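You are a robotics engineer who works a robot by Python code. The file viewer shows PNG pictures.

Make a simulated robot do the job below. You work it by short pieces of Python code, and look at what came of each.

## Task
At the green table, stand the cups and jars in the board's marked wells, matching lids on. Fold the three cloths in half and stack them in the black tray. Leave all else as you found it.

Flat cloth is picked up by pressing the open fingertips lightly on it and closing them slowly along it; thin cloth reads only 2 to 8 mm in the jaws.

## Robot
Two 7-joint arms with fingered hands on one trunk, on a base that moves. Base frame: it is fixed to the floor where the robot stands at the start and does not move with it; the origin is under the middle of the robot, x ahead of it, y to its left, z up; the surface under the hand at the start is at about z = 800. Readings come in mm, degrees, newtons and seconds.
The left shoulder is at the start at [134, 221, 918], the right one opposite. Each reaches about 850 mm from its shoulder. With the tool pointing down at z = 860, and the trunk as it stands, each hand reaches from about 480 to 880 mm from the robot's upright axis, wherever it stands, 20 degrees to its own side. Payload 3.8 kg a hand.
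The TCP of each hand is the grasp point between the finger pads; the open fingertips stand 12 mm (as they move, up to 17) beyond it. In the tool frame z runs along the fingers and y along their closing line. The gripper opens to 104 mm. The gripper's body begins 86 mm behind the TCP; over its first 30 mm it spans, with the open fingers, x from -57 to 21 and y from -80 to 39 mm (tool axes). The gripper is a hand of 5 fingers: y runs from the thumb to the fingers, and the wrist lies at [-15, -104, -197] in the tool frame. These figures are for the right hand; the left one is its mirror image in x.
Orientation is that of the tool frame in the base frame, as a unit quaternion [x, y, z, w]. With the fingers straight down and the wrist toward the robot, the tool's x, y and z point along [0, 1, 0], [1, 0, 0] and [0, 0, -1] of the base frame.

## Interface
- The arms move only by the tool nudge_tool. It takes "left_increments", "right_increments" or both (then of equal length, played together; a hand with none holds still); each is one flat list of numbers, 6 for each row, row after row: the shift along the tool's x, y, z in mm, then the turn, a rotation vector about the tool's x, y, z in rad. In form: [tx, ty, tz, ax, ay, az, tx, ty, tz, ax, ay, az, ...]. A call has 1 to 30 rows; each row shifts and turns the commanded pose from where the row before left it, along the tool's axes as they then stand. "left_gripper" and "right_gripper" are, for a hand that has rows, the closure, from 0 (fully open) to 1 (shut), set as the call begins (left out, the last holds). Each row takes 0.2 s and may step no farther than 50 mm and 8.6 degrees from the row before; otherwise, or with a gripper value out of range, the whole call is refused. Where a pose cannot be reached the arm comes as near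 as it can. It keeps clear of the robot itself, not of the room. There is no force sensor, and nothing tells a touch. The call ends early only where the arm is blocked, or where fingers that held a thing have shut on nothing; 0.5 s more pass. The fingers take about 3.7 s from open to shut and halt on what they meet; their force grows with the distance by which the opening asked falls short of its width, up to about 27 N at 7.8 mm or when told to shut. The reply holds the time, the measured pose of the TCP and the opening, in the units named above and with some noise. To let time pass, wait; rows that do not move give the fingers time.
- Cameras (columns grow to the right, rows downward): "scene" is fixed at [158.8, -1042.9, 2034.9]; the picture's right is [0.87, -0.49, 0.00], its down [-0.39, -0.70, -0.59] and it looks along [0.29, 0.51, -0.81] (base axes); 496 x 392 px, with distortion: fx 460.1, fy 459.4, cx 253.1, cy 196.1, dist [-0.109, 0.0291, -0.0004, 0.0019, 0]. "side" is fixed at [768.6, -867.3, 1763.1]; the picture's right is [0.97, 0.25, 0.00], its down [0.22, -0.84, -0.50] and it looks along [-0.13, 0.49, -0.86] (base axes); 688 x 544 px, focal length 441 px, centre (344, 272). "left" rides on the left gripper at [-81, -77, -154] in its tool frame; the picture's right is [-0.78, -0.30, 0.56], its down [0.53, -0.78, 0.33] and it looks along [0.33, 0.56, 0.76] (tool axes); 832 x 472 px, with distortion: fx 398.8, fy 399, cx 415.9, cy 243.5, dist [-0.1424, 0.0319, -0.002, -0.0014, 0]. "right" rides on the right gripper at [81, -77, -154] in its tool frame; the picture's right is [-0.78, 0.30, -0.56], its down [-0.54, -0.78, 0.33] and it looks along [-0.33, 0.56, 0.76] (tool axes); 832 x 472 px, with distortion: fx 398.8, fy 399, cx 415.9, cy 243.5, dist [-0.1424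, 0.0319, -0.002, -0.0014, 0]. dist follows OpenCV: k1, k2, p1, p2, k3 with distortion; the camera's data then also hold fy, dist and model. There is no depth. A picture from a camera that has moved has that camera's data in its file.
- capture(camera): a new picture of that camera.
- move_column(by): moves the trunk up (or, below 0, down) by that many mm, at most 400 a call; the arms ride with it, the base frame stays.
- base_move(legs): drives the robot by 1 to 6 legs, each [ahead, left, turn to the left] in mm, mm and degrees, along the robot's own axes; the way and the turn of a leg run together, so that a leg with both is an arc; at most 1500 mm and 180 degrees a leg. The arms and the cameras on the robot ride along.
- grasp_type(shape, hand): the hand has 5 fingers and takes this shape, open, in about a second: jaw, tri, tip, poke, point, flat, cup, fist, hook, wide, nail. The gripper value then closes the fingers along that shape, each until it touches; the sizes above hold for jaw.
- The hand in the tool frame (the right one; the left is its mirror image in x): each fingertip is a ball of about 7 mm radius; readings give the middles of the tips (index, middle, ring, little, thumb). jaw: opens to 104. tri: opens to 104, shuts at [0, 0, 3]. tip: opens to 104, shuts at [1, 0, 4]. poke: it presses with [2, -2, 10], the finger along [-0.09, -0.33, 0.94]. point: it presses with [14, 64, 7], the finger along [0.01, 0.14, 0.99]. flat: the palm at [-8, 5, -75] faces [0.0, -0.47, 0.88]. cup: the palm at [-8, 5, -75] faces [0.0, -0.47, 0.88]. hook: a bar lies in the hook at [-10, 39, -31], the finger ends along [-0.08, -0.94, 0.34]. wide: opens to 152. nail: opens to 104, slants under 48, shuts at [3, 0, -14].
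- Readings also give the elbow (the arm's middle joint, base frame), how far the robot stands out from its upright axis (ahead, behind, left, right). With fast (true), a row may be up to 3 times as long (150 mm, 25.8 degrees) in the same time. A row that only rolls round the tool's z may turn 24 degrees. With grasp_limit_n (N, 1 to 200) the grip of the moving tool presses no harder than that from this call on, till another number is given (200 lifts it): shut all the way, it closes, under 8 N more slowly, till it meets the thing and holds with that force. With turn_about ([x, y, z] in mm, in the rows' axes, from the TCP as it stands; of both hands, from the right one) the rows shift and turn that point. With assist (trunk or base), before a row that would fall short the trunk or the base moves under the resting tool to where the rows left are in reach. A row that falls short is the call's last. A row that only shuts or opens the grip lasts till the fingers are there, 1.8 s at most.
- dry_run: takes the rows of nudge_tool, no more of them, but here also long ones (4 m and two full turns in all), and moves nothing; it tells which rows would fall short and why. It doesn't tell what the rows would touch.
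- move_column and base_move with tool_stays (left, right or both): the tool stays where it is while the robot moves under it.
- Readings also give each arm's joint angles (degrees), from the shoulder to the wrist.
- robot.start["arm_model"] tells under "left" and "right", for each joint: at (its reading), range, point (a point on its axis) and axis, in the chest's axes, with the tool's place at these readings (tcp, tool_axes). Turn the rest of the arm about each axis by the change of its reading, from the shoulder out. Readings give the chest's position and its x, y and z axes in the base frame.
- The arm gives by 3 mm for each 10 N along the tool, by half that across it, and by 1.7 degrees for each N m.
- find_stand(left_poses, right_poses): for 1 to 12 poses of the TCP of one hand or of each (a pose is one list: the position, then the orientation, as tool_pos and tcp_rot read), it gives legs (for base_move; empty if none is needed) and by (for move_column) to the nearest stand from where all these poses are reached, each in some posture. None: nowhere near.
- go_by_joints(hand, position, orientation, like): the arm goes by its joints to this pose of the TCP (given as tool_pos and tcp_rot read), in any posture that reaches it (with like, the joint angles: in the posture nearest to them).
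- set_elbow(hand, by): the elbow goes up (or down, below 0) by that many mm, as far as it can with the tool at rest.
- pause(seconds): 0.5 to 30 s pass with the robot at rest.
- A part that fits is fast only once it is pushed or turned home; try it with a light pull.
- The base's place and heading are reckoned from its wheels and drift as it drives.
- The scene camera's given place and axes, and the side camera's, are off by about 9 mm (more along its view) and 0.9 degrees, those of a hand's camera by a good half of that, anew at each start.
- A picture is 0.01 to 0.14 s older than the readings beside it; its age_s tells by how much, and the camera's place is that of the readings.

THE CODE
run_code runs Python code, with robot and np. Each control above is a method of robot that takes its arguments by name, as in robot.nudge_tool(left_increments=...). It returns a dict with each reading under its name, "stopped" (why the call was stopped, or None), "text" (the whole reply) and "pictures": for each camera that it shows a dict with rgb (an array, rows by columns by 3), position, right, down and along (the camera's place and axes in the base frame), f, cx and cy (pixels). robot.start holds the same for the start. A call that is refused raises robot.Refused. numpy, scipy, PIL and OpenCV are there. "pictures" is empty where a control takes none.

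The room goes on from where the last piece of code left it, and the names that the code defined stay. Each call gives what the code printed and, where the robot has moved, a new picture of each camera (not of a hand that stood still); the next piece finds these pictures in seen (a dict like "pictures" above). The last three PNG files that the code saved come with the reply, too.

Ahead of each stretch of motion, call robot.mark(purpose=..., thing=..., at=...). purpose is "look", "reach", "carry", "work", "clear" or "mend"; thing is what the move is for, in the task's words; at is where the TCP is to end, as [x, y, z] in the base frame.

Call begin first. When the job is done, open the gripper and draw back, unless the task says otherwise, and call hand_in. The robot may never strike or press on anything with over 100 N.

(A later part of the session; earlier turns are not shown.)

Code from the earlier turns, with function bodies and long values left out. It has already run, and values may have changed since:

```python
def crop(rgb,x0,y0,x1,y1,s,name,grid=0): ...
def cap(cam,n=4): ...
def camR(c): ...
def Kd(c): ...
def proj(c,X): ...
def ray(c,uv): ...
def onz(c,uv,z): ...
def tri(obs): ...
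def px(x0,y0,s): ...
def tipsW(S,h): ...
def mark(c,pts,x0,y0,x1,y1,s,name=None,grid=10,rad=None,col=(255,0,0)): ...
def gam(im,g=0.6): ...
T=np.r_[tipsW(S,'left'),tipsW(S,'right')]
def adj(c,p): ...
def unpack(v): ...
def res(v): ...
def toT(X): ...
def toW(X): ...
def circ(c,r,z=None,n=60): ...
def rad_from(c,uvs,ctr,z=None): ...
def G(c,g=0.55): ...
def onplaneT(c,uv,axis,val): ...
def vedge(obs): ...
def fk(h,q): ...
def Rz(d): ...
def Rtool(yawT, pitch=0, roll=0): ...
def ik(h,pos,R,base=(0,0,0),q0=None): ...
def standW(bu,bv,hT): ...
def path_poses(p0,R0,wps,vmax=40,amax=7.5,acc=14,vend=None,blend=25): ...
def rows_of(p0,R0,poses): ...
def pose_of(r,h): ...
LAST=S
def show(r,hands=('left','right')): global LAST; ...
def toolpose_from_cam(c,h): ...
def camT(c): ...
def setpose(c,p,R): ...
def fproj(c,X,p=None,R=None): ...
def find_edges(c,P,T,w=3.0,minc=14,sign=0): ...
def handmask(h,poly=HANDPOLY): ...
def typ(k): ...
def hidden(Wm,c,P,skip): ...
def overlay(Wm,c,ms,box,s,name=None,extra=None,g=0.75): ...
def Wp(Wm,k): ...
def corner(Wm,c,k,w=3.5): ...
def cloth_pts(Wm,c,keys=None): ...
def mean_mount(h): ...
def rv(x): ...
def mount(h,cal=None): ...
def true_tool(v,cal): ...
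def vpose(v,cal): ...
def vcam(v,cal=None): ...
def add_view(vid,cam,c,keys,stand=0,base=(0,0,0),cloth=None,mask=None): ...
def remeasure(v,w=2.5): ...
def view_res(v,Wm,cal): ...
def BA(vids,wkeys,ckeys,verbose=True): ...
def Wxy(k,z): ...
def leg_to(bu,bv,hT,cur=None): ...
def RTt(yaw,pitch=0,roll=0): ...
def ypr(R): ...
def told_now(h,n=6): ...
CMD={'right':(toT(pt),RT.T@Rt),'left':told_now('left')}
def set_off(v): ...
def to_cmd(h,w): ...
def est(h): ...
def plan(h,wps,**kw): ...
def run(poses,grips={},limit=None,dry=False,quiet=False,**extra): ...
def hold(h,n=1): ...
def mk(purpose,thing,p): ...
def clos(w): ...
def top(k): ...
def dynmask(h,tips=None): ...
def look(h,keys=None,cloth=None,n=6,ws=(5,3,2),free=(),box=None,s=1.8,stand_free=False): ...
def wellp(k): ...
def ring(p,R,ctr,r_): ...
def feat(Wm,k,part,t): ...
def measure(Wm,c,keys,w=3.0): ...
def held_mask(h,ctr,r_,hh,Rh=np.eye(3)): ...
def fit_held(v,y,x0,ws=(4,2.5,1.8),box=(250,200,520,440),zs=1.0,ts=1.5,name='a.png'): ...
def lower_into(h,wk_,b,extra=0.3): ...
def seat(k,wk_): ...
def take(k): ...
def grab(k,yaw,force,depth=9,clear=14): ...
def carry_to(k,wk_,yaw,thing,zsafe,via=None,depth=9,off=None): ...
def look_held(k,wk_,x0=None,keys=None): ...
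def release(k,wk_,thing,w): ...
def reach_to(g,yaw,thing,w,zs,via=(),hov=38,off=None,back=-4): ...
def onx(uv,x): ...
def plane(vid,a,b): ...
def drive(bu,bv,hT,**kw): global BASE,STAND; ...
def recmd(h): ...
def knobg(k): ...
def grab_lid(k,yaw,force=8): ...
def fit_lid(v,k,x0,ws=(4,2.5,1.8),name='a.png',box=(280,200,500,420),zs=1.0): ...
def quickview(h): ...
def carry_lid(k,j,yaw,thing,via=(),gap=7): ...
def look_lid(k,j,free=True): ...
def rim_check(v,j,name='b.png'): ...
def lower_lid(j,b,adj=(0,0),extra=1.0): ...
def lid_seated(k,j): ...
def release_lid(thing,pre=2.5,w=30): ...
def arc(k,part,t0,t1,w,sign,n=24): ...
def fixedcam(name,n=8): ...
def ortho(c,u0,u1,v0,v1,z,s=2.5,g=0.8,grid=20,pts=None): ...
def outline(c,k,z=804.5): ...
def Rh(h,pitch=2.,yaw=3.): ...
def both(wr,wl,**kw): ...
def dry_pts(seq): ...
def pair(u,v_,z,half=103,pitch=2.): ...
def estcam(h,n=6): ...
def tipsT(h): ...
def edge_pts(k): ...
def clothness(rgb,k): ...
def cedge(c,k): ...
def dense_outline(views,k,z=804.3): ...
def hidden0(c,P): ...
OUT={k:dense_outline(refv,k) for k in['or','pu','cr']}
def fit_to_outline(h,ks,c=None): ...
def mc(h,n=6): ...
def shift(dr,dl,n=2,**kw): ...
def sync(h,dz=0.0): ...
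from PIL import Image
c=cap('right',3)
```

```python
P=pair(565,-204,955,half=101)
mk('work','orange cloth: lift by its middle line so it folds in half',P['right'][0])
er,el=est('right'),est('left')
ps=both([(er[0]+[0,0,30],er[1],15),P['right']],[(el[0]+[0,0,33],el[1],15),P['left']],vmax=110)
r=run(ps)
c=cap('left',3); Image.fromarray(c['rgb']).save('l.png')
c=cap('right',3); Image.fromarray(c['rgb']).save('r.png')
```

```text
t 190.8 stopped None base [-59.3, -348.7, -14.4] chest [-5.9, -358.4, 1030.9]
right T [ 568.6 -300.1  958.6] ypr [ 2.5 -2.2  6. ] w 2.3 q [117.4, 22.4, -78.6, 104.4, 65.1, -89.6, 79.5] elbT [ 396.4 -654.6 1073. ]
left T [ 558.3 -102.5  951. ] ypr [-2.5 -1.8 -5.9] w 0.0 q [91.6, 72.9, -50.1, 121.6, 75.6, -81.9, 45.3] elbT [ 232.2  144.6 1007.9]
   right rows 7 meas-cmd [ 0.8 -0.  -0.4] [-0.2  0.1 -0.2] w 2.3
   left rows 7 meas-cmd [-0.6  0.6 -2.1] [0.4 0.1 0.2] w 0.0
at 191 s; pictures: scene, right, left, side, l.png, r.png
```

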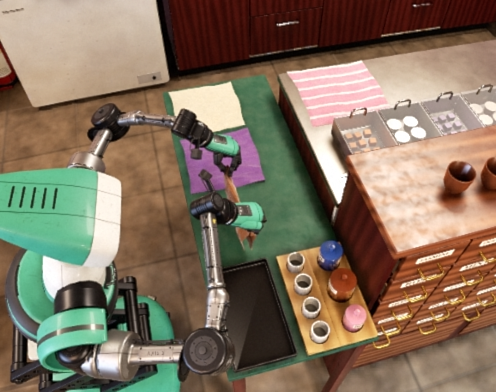

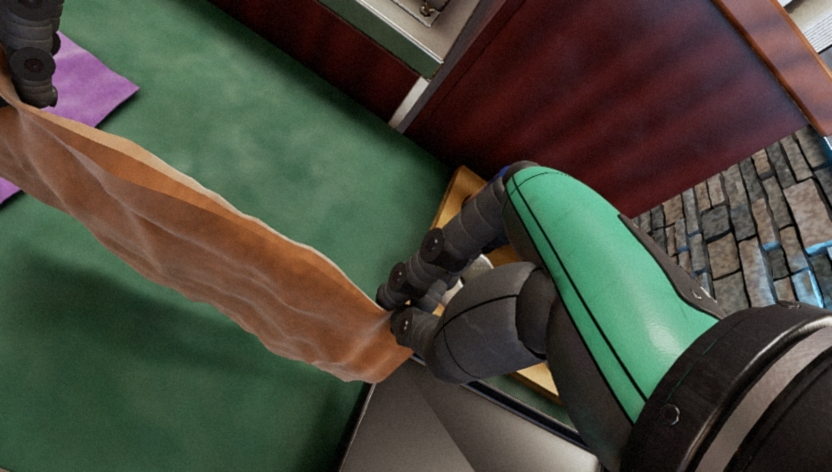

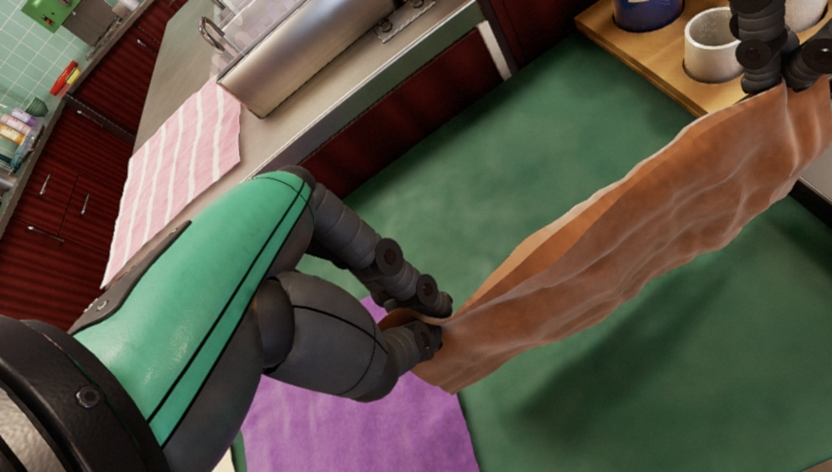

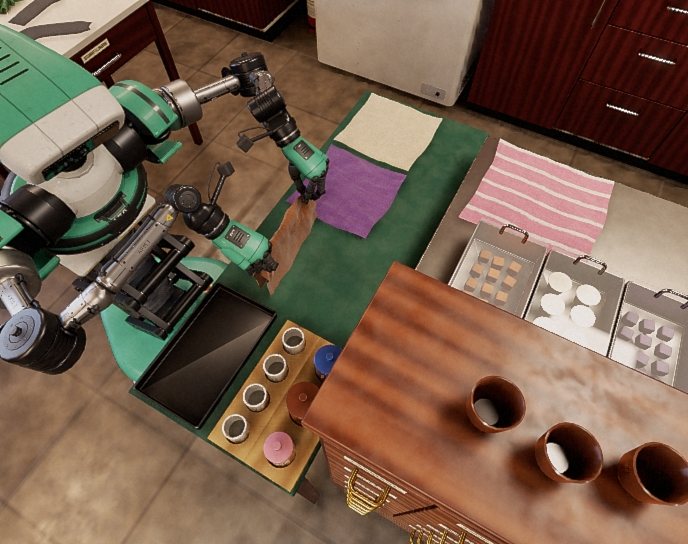

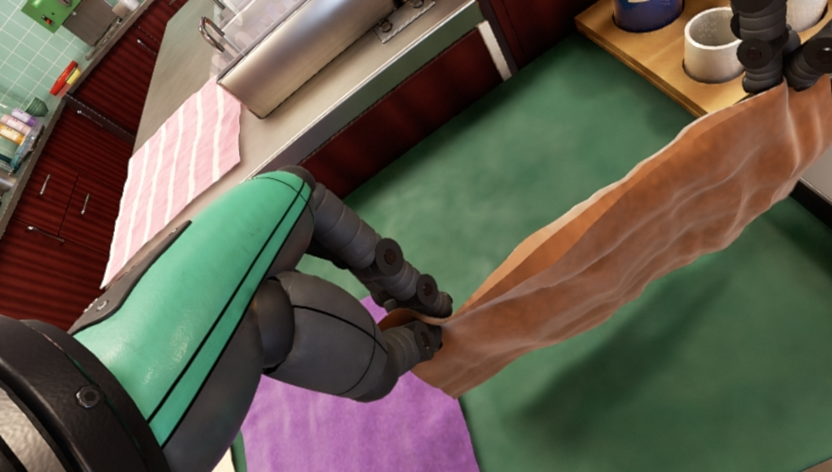

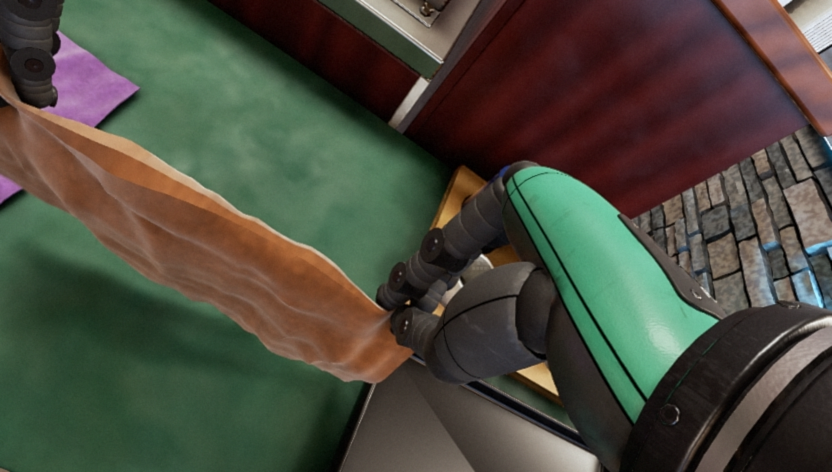

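```python
S=cap('side',8); SC=cap('scene',8); L=cap('left',6); Rr=cap('right',6)
a=Image.fromarray(S['rgb']).crop((230,150,350,310)).resize((720,960),Image.BICUBIC)
b=Image.fromarray(SC['rgb']).crop((195,140,285,260)).resize((720,960),Image.BICUBIC)
im=Image.new('RGB',(1440,960)); im.paste(a,(0,0)); im.paste(b,(720,0)); im.save('z.png')
Image.fromarray(L['rgb']).crop((360,40,832,420)).resize((1416,1140),Image.BICUBIC).save('l.png')
Image.fromarray(Rr['rgb']).crop((0,30,472,410)).resize((1416,1140),Image.BICUBIC).save('r.png')
```

```text
at 192 s; pictures: z.png, l.png, r.png
```

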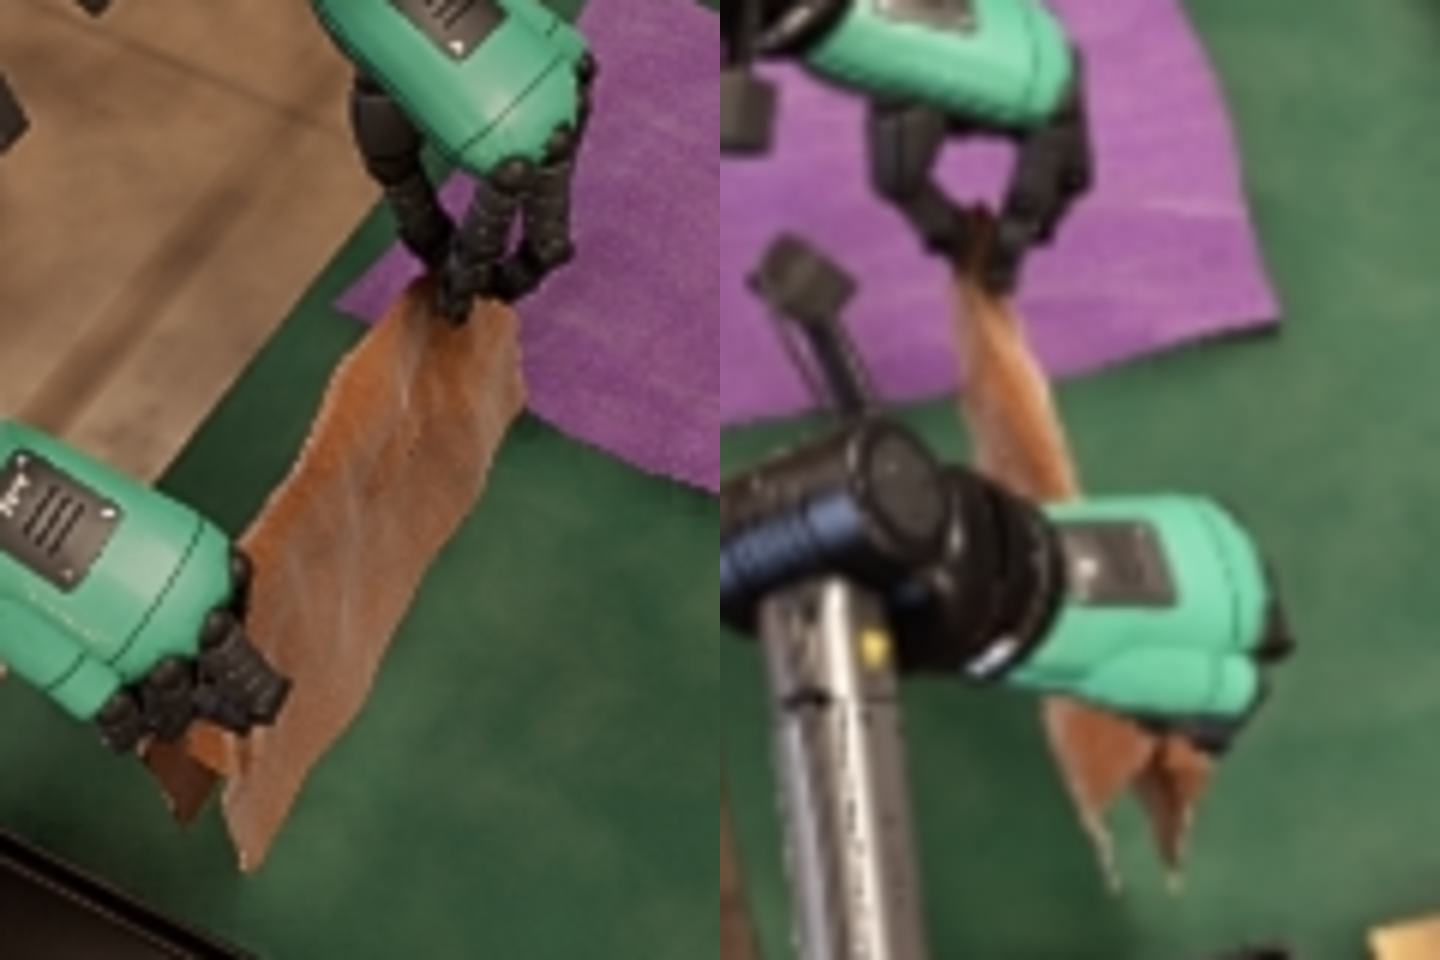

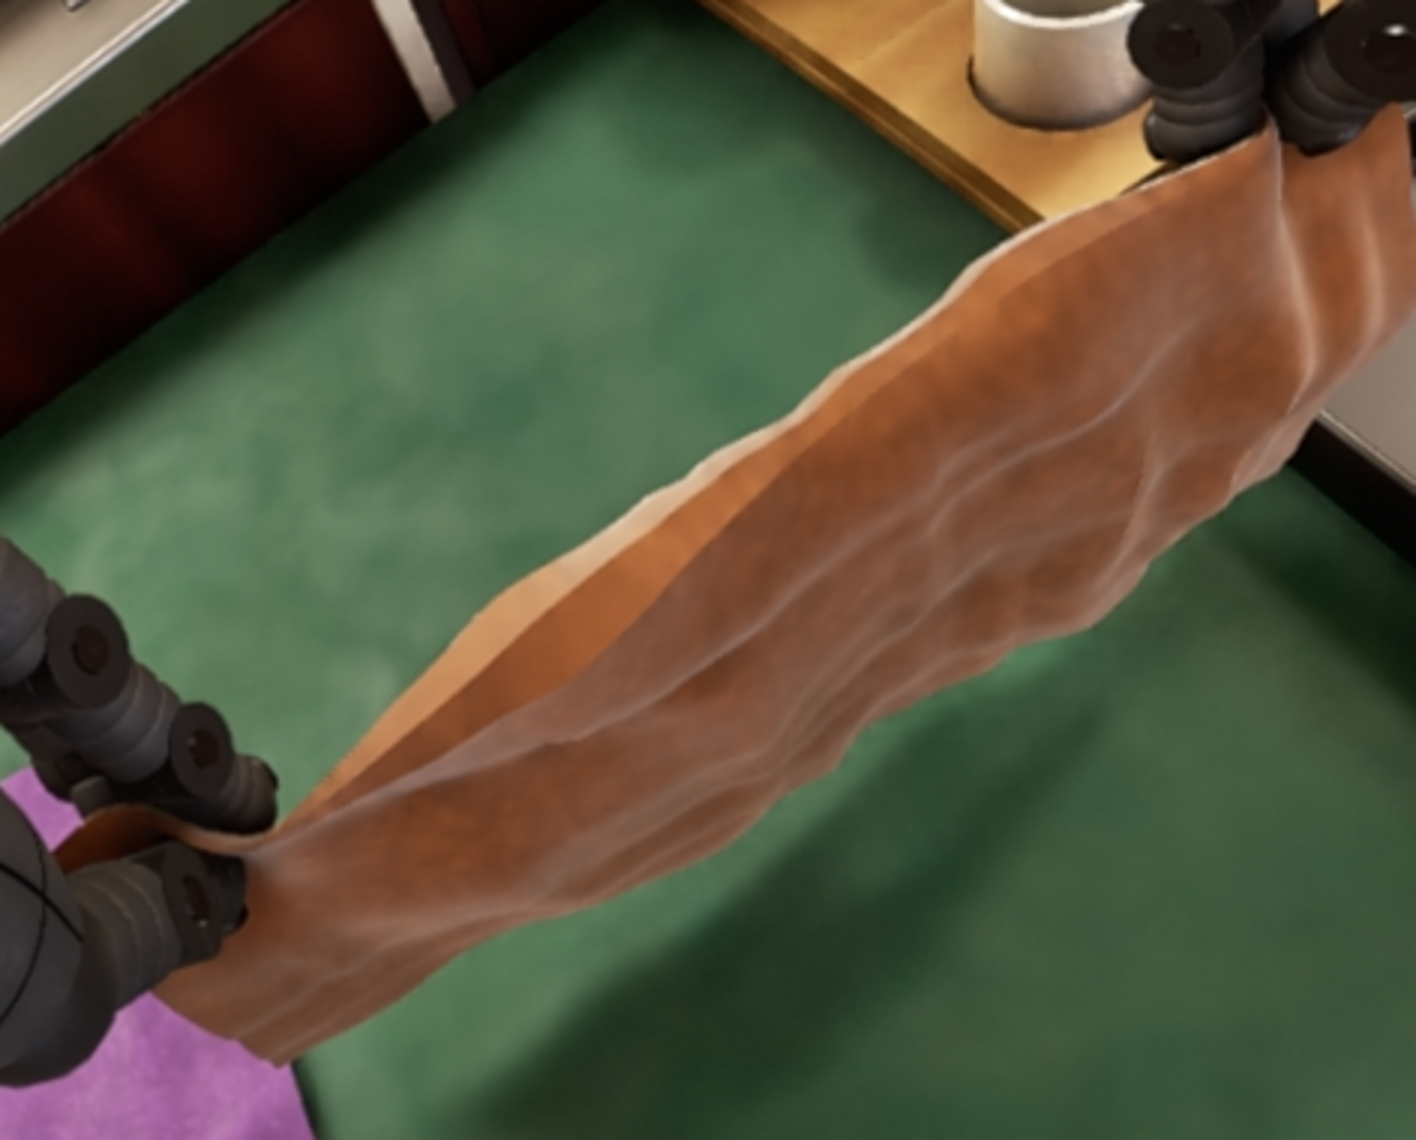

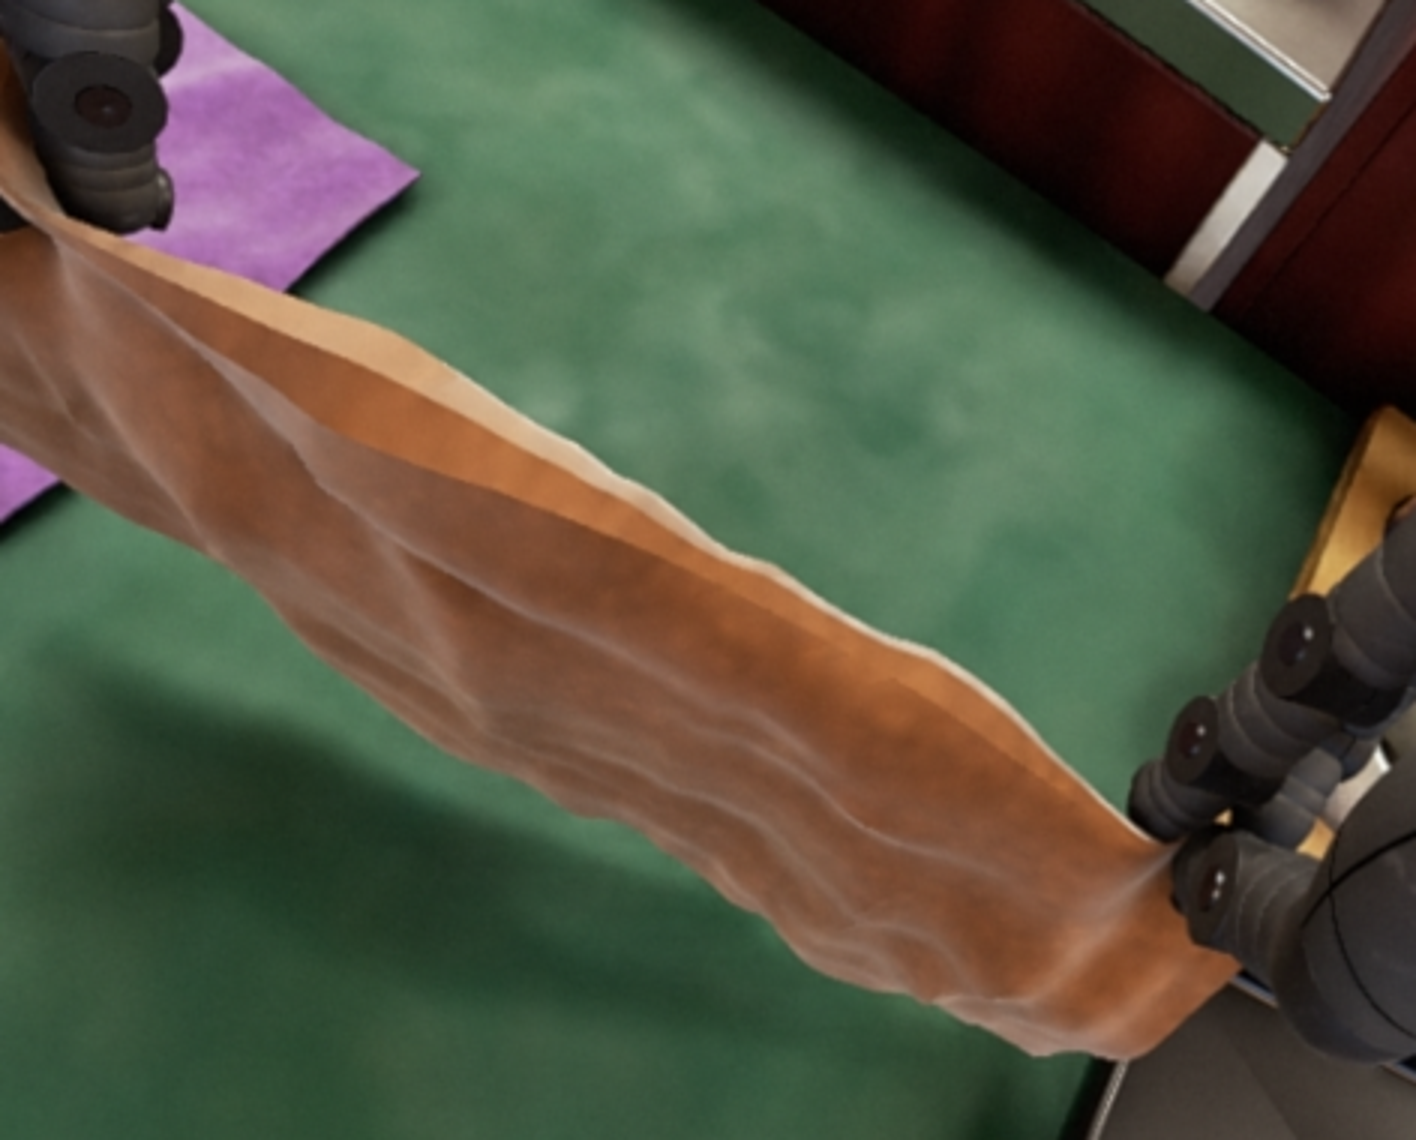

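```python
S=fixedcam('side'); SC=fixedcam('scene'); L=estcam('left'); Rr=estcam('right')
print('near R',tri([(S,np.array([260.8,287.5])-.5),(SC,np.array([244.4,251.2])-.5)]))
print('near R',tri([(S,np.array([260.8,287.5])-.5),(SC,np.array([244.4,251.2])-.5),(Rr,np.array([375,383.3])-.5)]))
print('far R',tri([(S,np.array([271.3,295.3])-.5),(SC,np.array([251.9,251])-.5)]))
def onu(c,uv,u):
    v=ray(c,np.array(uv,float)); t=(u-c['position'][0])/v[:,0]; return c['position']+v*t[:,None]
def onv(c,uv,vv):
    v=ray(c,np.array(uv,float)); t=(vv-c['position'][1])/v[:,1]; return c['position']+v*t[:,None]
for z in (830,840,850,860):
    print(z,'farL',onz(S,np.array([317.,217.]),z),'nearL',onz(L,np.array([453.,395.]),z),'nearR',onz(Rr,np.array([375.,383.]),z))
print(tipsT('left'),tipsT('right'))
im=[mark(c,np.r_[tipsT('left'),tipsT('right')],*b,name=None) for c,b in((S,(230,150,350,310,6)),(SC,(195,140,285,260,8)))]
Image.fromarray(np.hstack(im)).save('z.png')
```

```text
near R (array([ 553.7, -319.5,  844. ]), [array([-0.1,  0.5]), array([-0.2, -0.4])])
near R (array([ 555.8, -330.7,  863.5]), [array([-3.5,  0.7]), array([ 1.3, -0.5]), array([-6.2, -5.5])])
far R (array([ 578.1, -315.9,  824.9]), [array([ 0. , -0.2]), array([0.1, 0.2])])
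830 farL [[557.  -67.9 830. ]] nearL [[560.  -60.6 830. ]] nearR [[ 564.7 -348.3  830. ]]
840 farL [[561.3 -74.2 840. ]] nearL [[557.2 -64.2 840. ]] nearR [[ 561.6 -344.8  840. ]]
850 farL [[565.7 -80.4 850. ]] nearL [[554.3 -67.8 850. ]] nearR [[ 558.6 -341.3  850. ]]
860 farL [[570.  -86.6 860. ]] nearL [[551.4 -71.3 860. ]] nearR [[ 555.5 -337.9  860. ]]
[[ 562.9 -113.8  953.2]
 [ 568.3  -96.1  951.2]
 [ 554.4 -103.6  952.5]] [[ 566.8 -295.3  952.1]
 [ 574.4 -313.6  953. ]
 [ 559.9 -307.3  953.7]]
at 192 s; pictures: z.png
```

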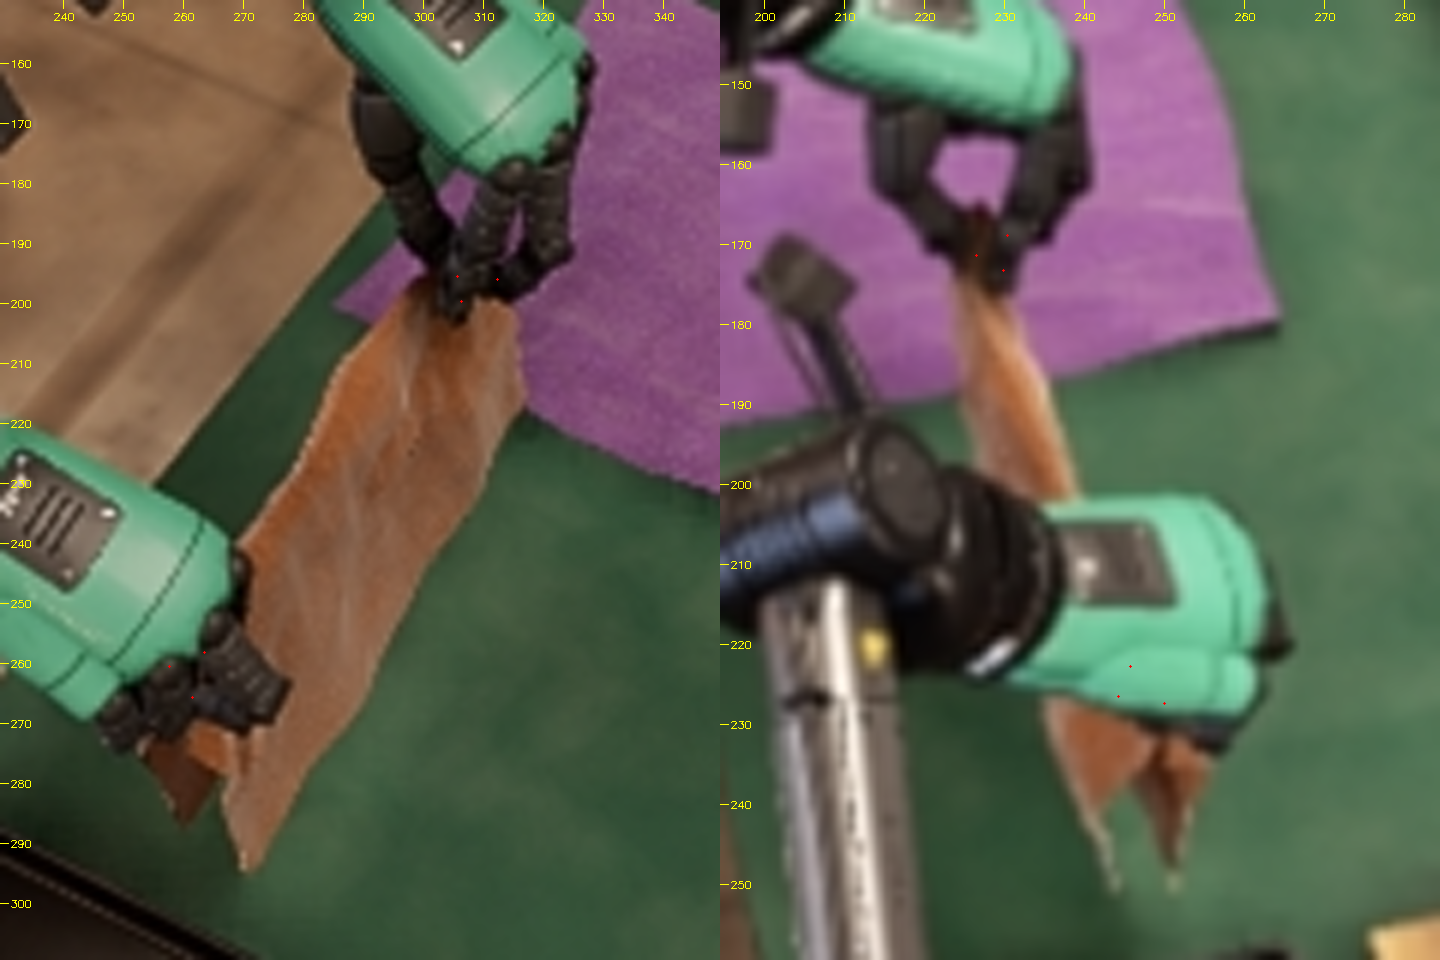

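```python
A=np.array
print(tri([(S,A([260.3,287.])),(SC,A([243.9,250.7])),(Rr,A([346.2,381.2]))]))
print(tri([(S,A([260.3,287.])),(SC,A([243.9,250.7])),(Rr,A([346.2,381.2])),(L,A([788.,196.]))]))
print(OUT['or'] if not isinstance(OUT['or'],np.ndarray) else OUT['or'].round())
pts=A([[553.7,-319.5,844.],[578.1,-315.9,824.9]])
im=[mark(L,pts,700,100,832,260,6),mark(Rr,pts,300,280,432,440,6)]
Image.fromarray(gam(np.hstack(im),0.7)).save('z.png')
```

```text
(array([ 553. , -321.1,  845.8]), [array([-0.8,  0.6]), array([-0.3, -0.2]), array([-0.8, -3.3])])
(array([ 553.4, -320.9,  845.7]), [array([-0.7,  0.6]), array([-0.2, -0.2]), array([-0.8, -3.9]), array([2. , 0.8])])
{'N': array([[ 442.8,  -74.6,  804.3],
       [ 443.5,  -80.7,  804.3],
       [ 444.4,  -86.7,  804.3],
       [ 445.4,  -92.7,  804.3],
       [ 446.3,  -98.8,  804.3],
       [ 447.1, -104.8,  804.3],
       [ 447.8, -110.8,  804.3],
       [ 448.3, -116.8,  804.3],
       [ 448.6, -122.9,  804.3],
       [ 448.7, -128.9,  804.3],
       [ 448.7, -134.9,  804.3],
       [ 448.7, -141. ,  804.3],
       [ 448.5, -147. ,  804.3],
       [ 448.2, -153. ,  804.3],
       [ 447.9, -159. ,  804.3],
       [ 447.4, -165.1,  804.3],
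       [ 447.1, -171.1,  804.3],
       [ 446.9, -177.1,  804.3],
       [ 446.7, -183.1,  804.3],
       [ 446.6, -189.2,  804.3],
       [ 446.5, -195.2,  804.3],
       [ 446.6, -201.2,  804.3],
       [ 446.8, -207.3,  804.3],
       [ 447. , -213.3,  804.3],
       [ 447.2, -219.3,  804.3],
       [ 447.5, -225.3,  804.3],
       [ 447.6, -231.4,  804.3],
       [ 447.6, -237.4,  804.3],
       [ 447.6, -243.4,  804.3],
       [ 447.5, -249.4,  804.3],
       [ 447.3, -255.5,  804.3],
       [ 446.9, -261.5,  804.3],
       [ 446.4, -267.5,  804.3],
       [ 445.7, -273.6,  804.3],
       [ 444.9, -279.6,  804.3],
       [ 444.2, -285.6,  804.3],
       [ 443.4, -291.6,  804.3],
       [ 442.6, -297.7,  804.3],
       [ 441.9, -303.7,  804.3],
       [ 441.3, -309.7,  804.3]]), 'F': array([[ 696.3, -313.6,  804.3],
       [ 697.2, -307.6,  804.3],
       [ 699.3, -301.6,  804.3],
       [ 701.6, -295.6,  804.3],
       [ 702.2, -289.6,  804.3],
       [ 701.3, -283.6,  804.3],
       [ 699.5, -277.5,  804.3],
       [ 697.3, -271.5,  804.3],
       [ 696. , -265.4,  804.3],
       [ 695.9, -259.4,  804.3],
       [ 696.2, -253.4,  804.3],
       [ 697. , -247.3,  804.3],
       [ 698.2, -241.3,  804.3],
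       [ 699.5, -235.3,  804.3],
       [ 700.9, -229.3,  804.3],
       [ 702.2, -223.3,  804.3],
       [ 703.2, -217.3,  804.3],
       [ 703.9, -211.3,  804.3],
       [ 704.6, -205.2,  804.3],
       [ 705. , -199.2,  804.3],
       [ 705.3, -193.2,  804.3],
       [ 705.4, -187.2,  804.3],
       [ 705.5, -181.1,  804.3],
       [ 705.2, -175.1,  804.3],
       [ 704.5, -169.1,  804.3],
       [ 703.7, -163. ,  804.3],
       [ 702.9, -157. ,  804.3],
       [ 702.2, -151. ,  804.3],
       [ 701.5, -144.9,  804.3],
       [ 701. , -138.9,  804.3],
       [ 700.8, -132.9,  804.3],
       [ 700.6, -126.8,  804.3],
       [ 700.4, -120.8,  804.3],
       [ 700. , -114.8,  804.3],
       [ 699.5, -108.7,  804.3],
       [ 699. , -102.7,  804.3],
       [ 698.7,  -96.7,  804.3],
       [ 698.7,  -90.6,  804.3],
       [ 698.8,  -84.6,  804.3],
       [ 699.1,  -78.6,  804.3]]), 'L': array([[689.3, -70.9, 804.3],
       [683.1, -71.2, 804.3],
       [677. , -71.7, 804.3],
       [670.8, -72.2, 804.3],
       [664.7, -72.8, 804.3],
       [658.5, -73.3, 804.3],
       [652.4, -73.8, 804.3],
       [646.2, -74.2, 804.3],
       [640.1, -74.3, 804.3],
       [633.9, -74.3, 804.3],
       [627.8, -74.2, 804.3],
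       [621.6, -74. , 804.3],
       [615.5, -73.8, 804.3],
       [609.3, -73.5, 804.3],
       [603.2, -73.1, 804.3],
       [597. , -72.7, 804.3],
       [590.9, -72.5, 804.3],
       [584.8, -72.3, 804.3],
       [578.6, -72. , 804.3],
       [572.5, -71.6, 804.3],
       [566.3, -71.2, 804.3],
       [560.2, -70.9, 804.3],
       [554. , -70.6, 804.3],
       [547.9, -70.4, 804.3],
       [541.7, -70.2, 804.3],
       [535.6, -70.1, 804.3],
       [529.5, -69.9, 804.3],
       [523.3, -69.7, 804.3],
       [517.2, -69.5, 804.3],
       [511. , -69.4, 804.3],
       [504.9, -69.3, 804.3],
       [498.7, -69.2, 804.3],
       [492.6, -69.1, 804.3],
       [486.4, -69. , 804.3],
       [480.3, -68.8, 804.3],
       [474.1, -68.6, 804.3],
       [468. , -68.2, 804.3],
       [461.9, -67.8, 804.3],
       [455.7, -67.5, 804.3],
       [449.6, -67.2, 804.3]]), 'R': array([[ 448.6, -319.7,  804.3],
       [ 454.7, -319.9,  804.3],
       [ 460.8, -320. ,  804.3],
       [ 466.9, -320.3,  804.3],
       [ 473. , -320.5,  804.3],
       [ 479.1, -320.7,  804.3],
       [ 485.1, -320.9,  804.3],
       [ 491.2, -321.1,  804.3],
       [ 497.3, -321.6,  804.3],
       [ 503.4, -322.3,  804.3],
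       [ 509.5, -323.1,  804.3],
       [ 515.6, -324. ,  804.3],
       [ 521.6, -324.8,  804.3],
       [ 527.7, -325.5,  804.3],
       [ 533.8, -326.2,  804.3],
       [ 539.9, -326.7,  804.3],
       [ 546. , -327.1,  804.3],
       [ 552.1, -327.5,  804.3],
       [ 558.1, -328. ,  804.3],
       [ 564.2, -328.7,  804.3],
       [ 570.3, -329.2,  804.3],
       [ 576.4, -329.5,  804.3],
       [ 582.5, -329.7,  804.3],
       [ 588.6, -329.7,  804.3],
       [ 594.7, -329.5,  804.3],
       [ 600.8, -329.2,  804.3],
       [ 606.9, -328.8,  804.3],
       [ 613. , -328.5,  804.3],
       [ 619.1, -328.1,  804.3],
       [ 625.2, -327.5,  804.3],
       [ 631.3, -326.9,  804.3],
       [ 637.4, -326.3,  804.3],
       [ 643.5, -325.7,  804.3],
       [ 649.6, -325.3,  804.3],
       [ 655.6, -325. ,  804.3],
       [ 661.7, -324.8,  804.3],
       [ 667.8, -324.6,  804.3],
       [ 673.9, -324.4,  804.3],
       [ 680. , -324.3,  804.3],
       [ 686.1, -324.2,  804.3]])}
at 192 s; pictures: z.png
```

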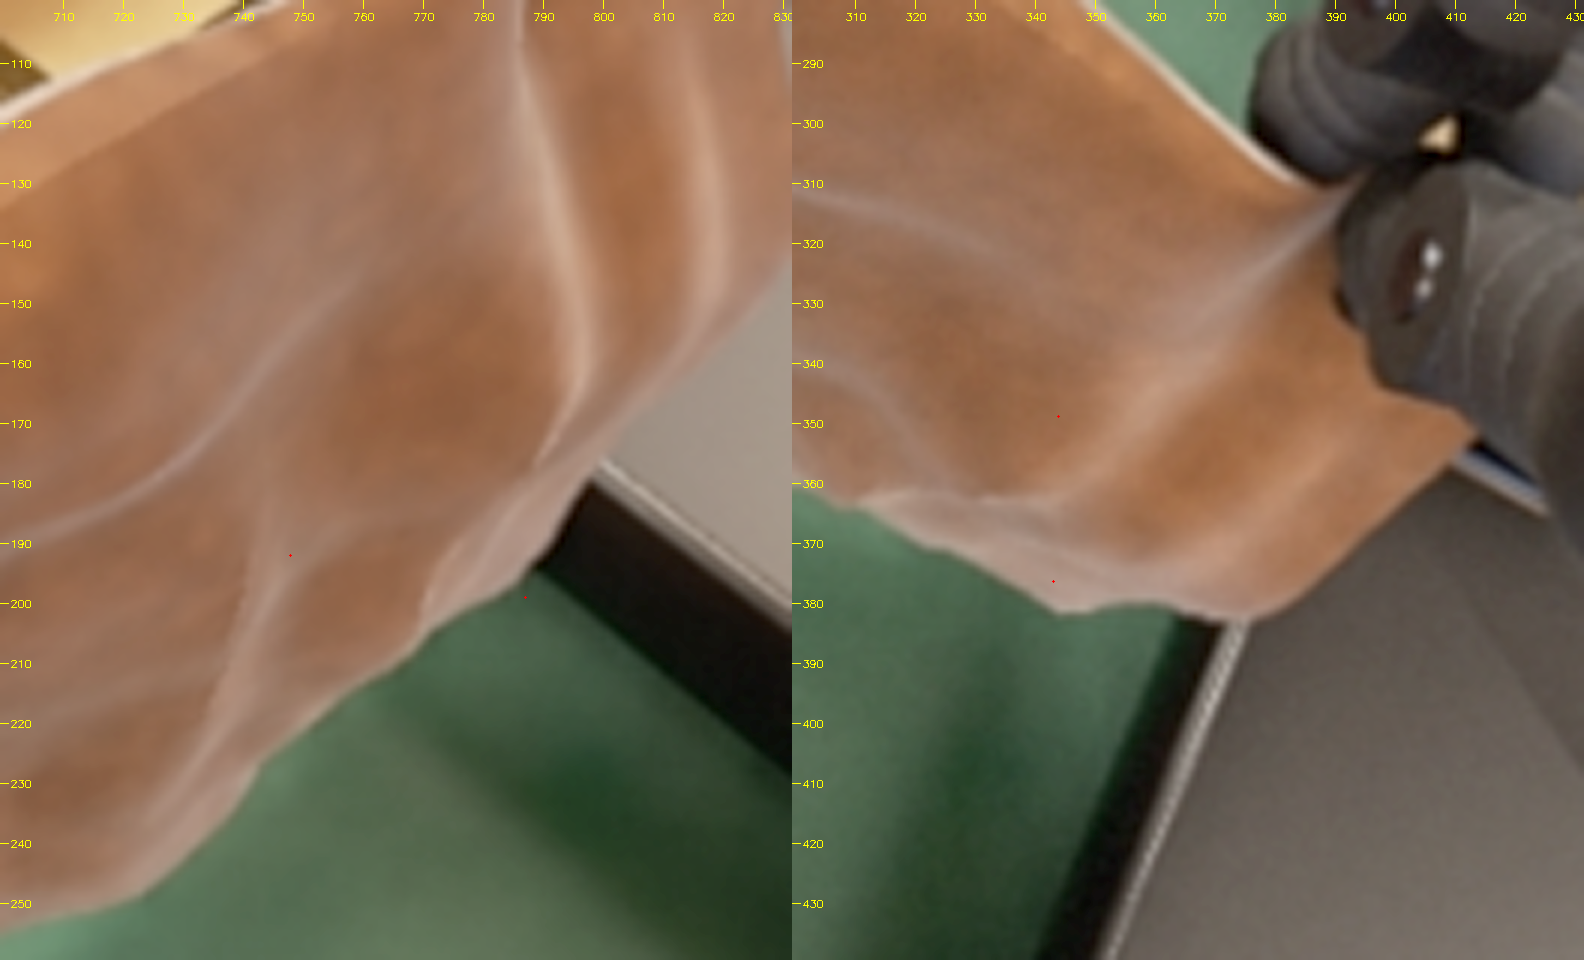

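```python
P1=pair(540,-300,970,half=101); P2=pair(455,-497,962,half=101)
ps=both([(*P1['right'],60),P2['right']],[(*P1['left'],60),P2['left']],vmax=170)
d=run(ps,dry=True); print(d['text'][:600])
seq=[P1,P2,pair(455,-497,936,half=101),pair(490,-497,920,half=101),pair(530,-497,893,half=101,pitch=-5),pair(562,-497,862,half=101,pitch=-12),pair(583,-497,836,half=101,pitch=-20)]
d=dry_pts({h:[p[h] for p in seq] for h in('right','left')})
```

```text
10 rows; [('every row is in reach', '')]
every row is in reach
left fingertips at the last pose, as now bent (base frame): [[332.0, -506.0, 957.0], [341.0, -490.0, 955.0], [339.0, -463.0, 1020.0], [341.0, -451.0, 1024.0], [326.0, -494.0, 956.0]]
right fingertips at the last pose, as now bent (base frame): [[300.0, -680.0, 963.0], [303.0, -699.0, 964.0], [283.0, -719.0, 1028.0], [278.0, -730.0, 1032.0], [291.0, -690.0, 964.0]]
{'every row is in reach': ''}
at 192 s; pictures: scene, side
```

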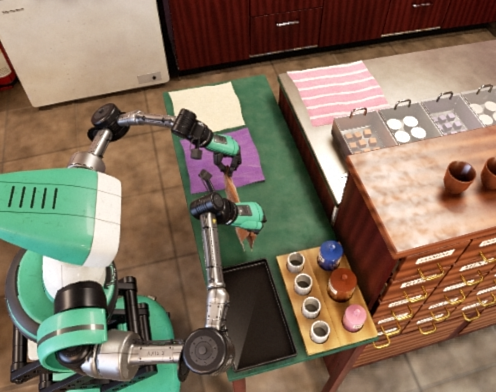

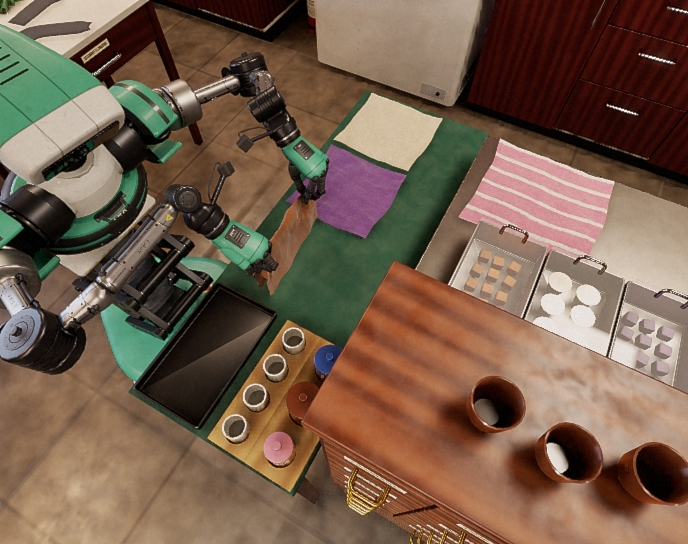

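```python
S0,SC0=S,SC; e0={h:est(h) for h in('left','right')}
mk('carry','orange cloth to the black tray',pair(583,-497,836,half=101)['right'][0])
r=run(ps)
robot.capture(camera='side')
S=fixedcam('side'); SC=fixedcam('scene'); L=estcam('left'); Rr=estcam('right')
T=np.r_[tipsT('left'),tipsT('right')]
print(proj(S,T),proj(SC,T))
im=[mark(c,T,*b,name=None) for c,b in((S,(100,250,250,440,5)),(SC,(160,215,280,405-13,5)))]
H=max(i.shape[0] for i in im)
Image.fromarray(gam(np.hstack([np.pad(i,((0,H-i.shape[0]),(0,0),(0,0))) for i in im]),0.8)).save('z.png')
```

```text
Traceback (most recent call last):
  File "code90", line 3, in <module>
    r=run(ps)
  File "code22", line 26, in run
    r=robot.nudge_tool(**kw,**extra)
Refused: row 5 steps farther than a row can; nothing moved
at 192 s; pictures: scene, side
```

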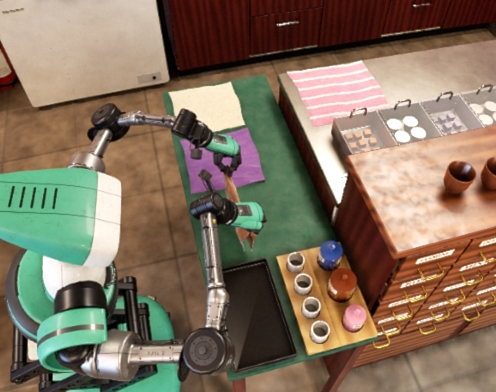

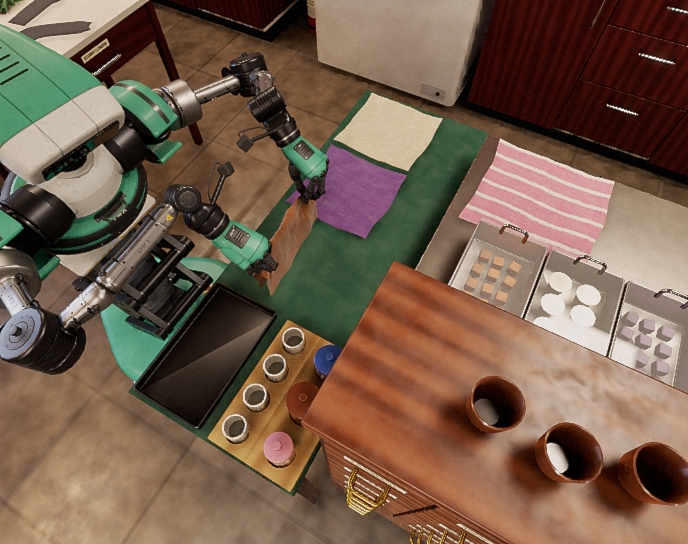

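```python
print([round(np.linalg.norm(b[0]-a[0]),1) for a,b in zip([CMD['right']]+ps['right'],ps['right'])])
```

```text
[np.float64(8.6), np.float64(20.2), np.float64(31.9), np.float64(43.5), np.float64(55.2), np.float64(54.3), np.float64(42.7), np.float64(31.0), np.float64(19.3), np.float64(7.7)]
at 192 s; pictures: none, as the robot has not moved
```

```python
ps=both([(*P1['right'],60),P2['right']],[(*P1['left'],60),P2['left']],vmax=32,acc=8,vend=6)
r=run(ps)
S=fixedcam('side'); SC=fixedcam('scene'); L=estcam('left'); Rr=estcam('right')
T=np.r_[tipsT('left'),tipsT('right')]
print(proj(S,T),proj(SC,T))
im=[mark(c,T,*b,name=None) for c,b in((S,(100,250,250,440,5)),(SC,(160,215,280,392,5)))]
H=max(i.shape[0] for i in im)
Image.fromarray(gam(np.hstack([np.pad(i,((0,H-i.shape[0]),(0,0),(0,0))) for i in im]),0.8)).save('z.png')
```

```text
t 195.2 stopped None base [-59.3, -348.7, -14.4] chest [-5.5, -358.9, 1029.1]
right T [ 459.  -592.5  965.3] ypr [ 2.8 -2.4  6. ] w 2.3 q [114.3, 90.3, -65.3, 139.5, 88.4, -79.7, 50.2] elbT [ 145.4 -862.1 1033. ]
left T [ 449.7 -395.8  958.5] ypr [-2.3 -2.2 -6.3] w 0.0 q [118.6, 23.4, -73.8, 125.0, 70.0, -101.2, 96.8] elbT [ 396.1  -38.1 1079. ]
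   right rows 14 meas-cmd [ 1.1  0.6 -0.7] [-0.1 -0.1  0.1] w 2.3
   left rows 14 meas-cmd [ 0.8  0.3 -1.6] [-0.1 -0.2  0.3] w 0.0
[[187.7 272.6]
 [195.4 267.9]
 [187.8 267.4]
 [127.4 344.8]
 [124.4 354.9]
 [120.8 348.4]] [[213.3 265.3]
 [214.  259.3]
 [209.3 262.7]
 [229.6 331.2]
 [235.2 337.3]
 [228.6 336.1]]
at 196 s; pictures: scene, right, left, side, z.png
```

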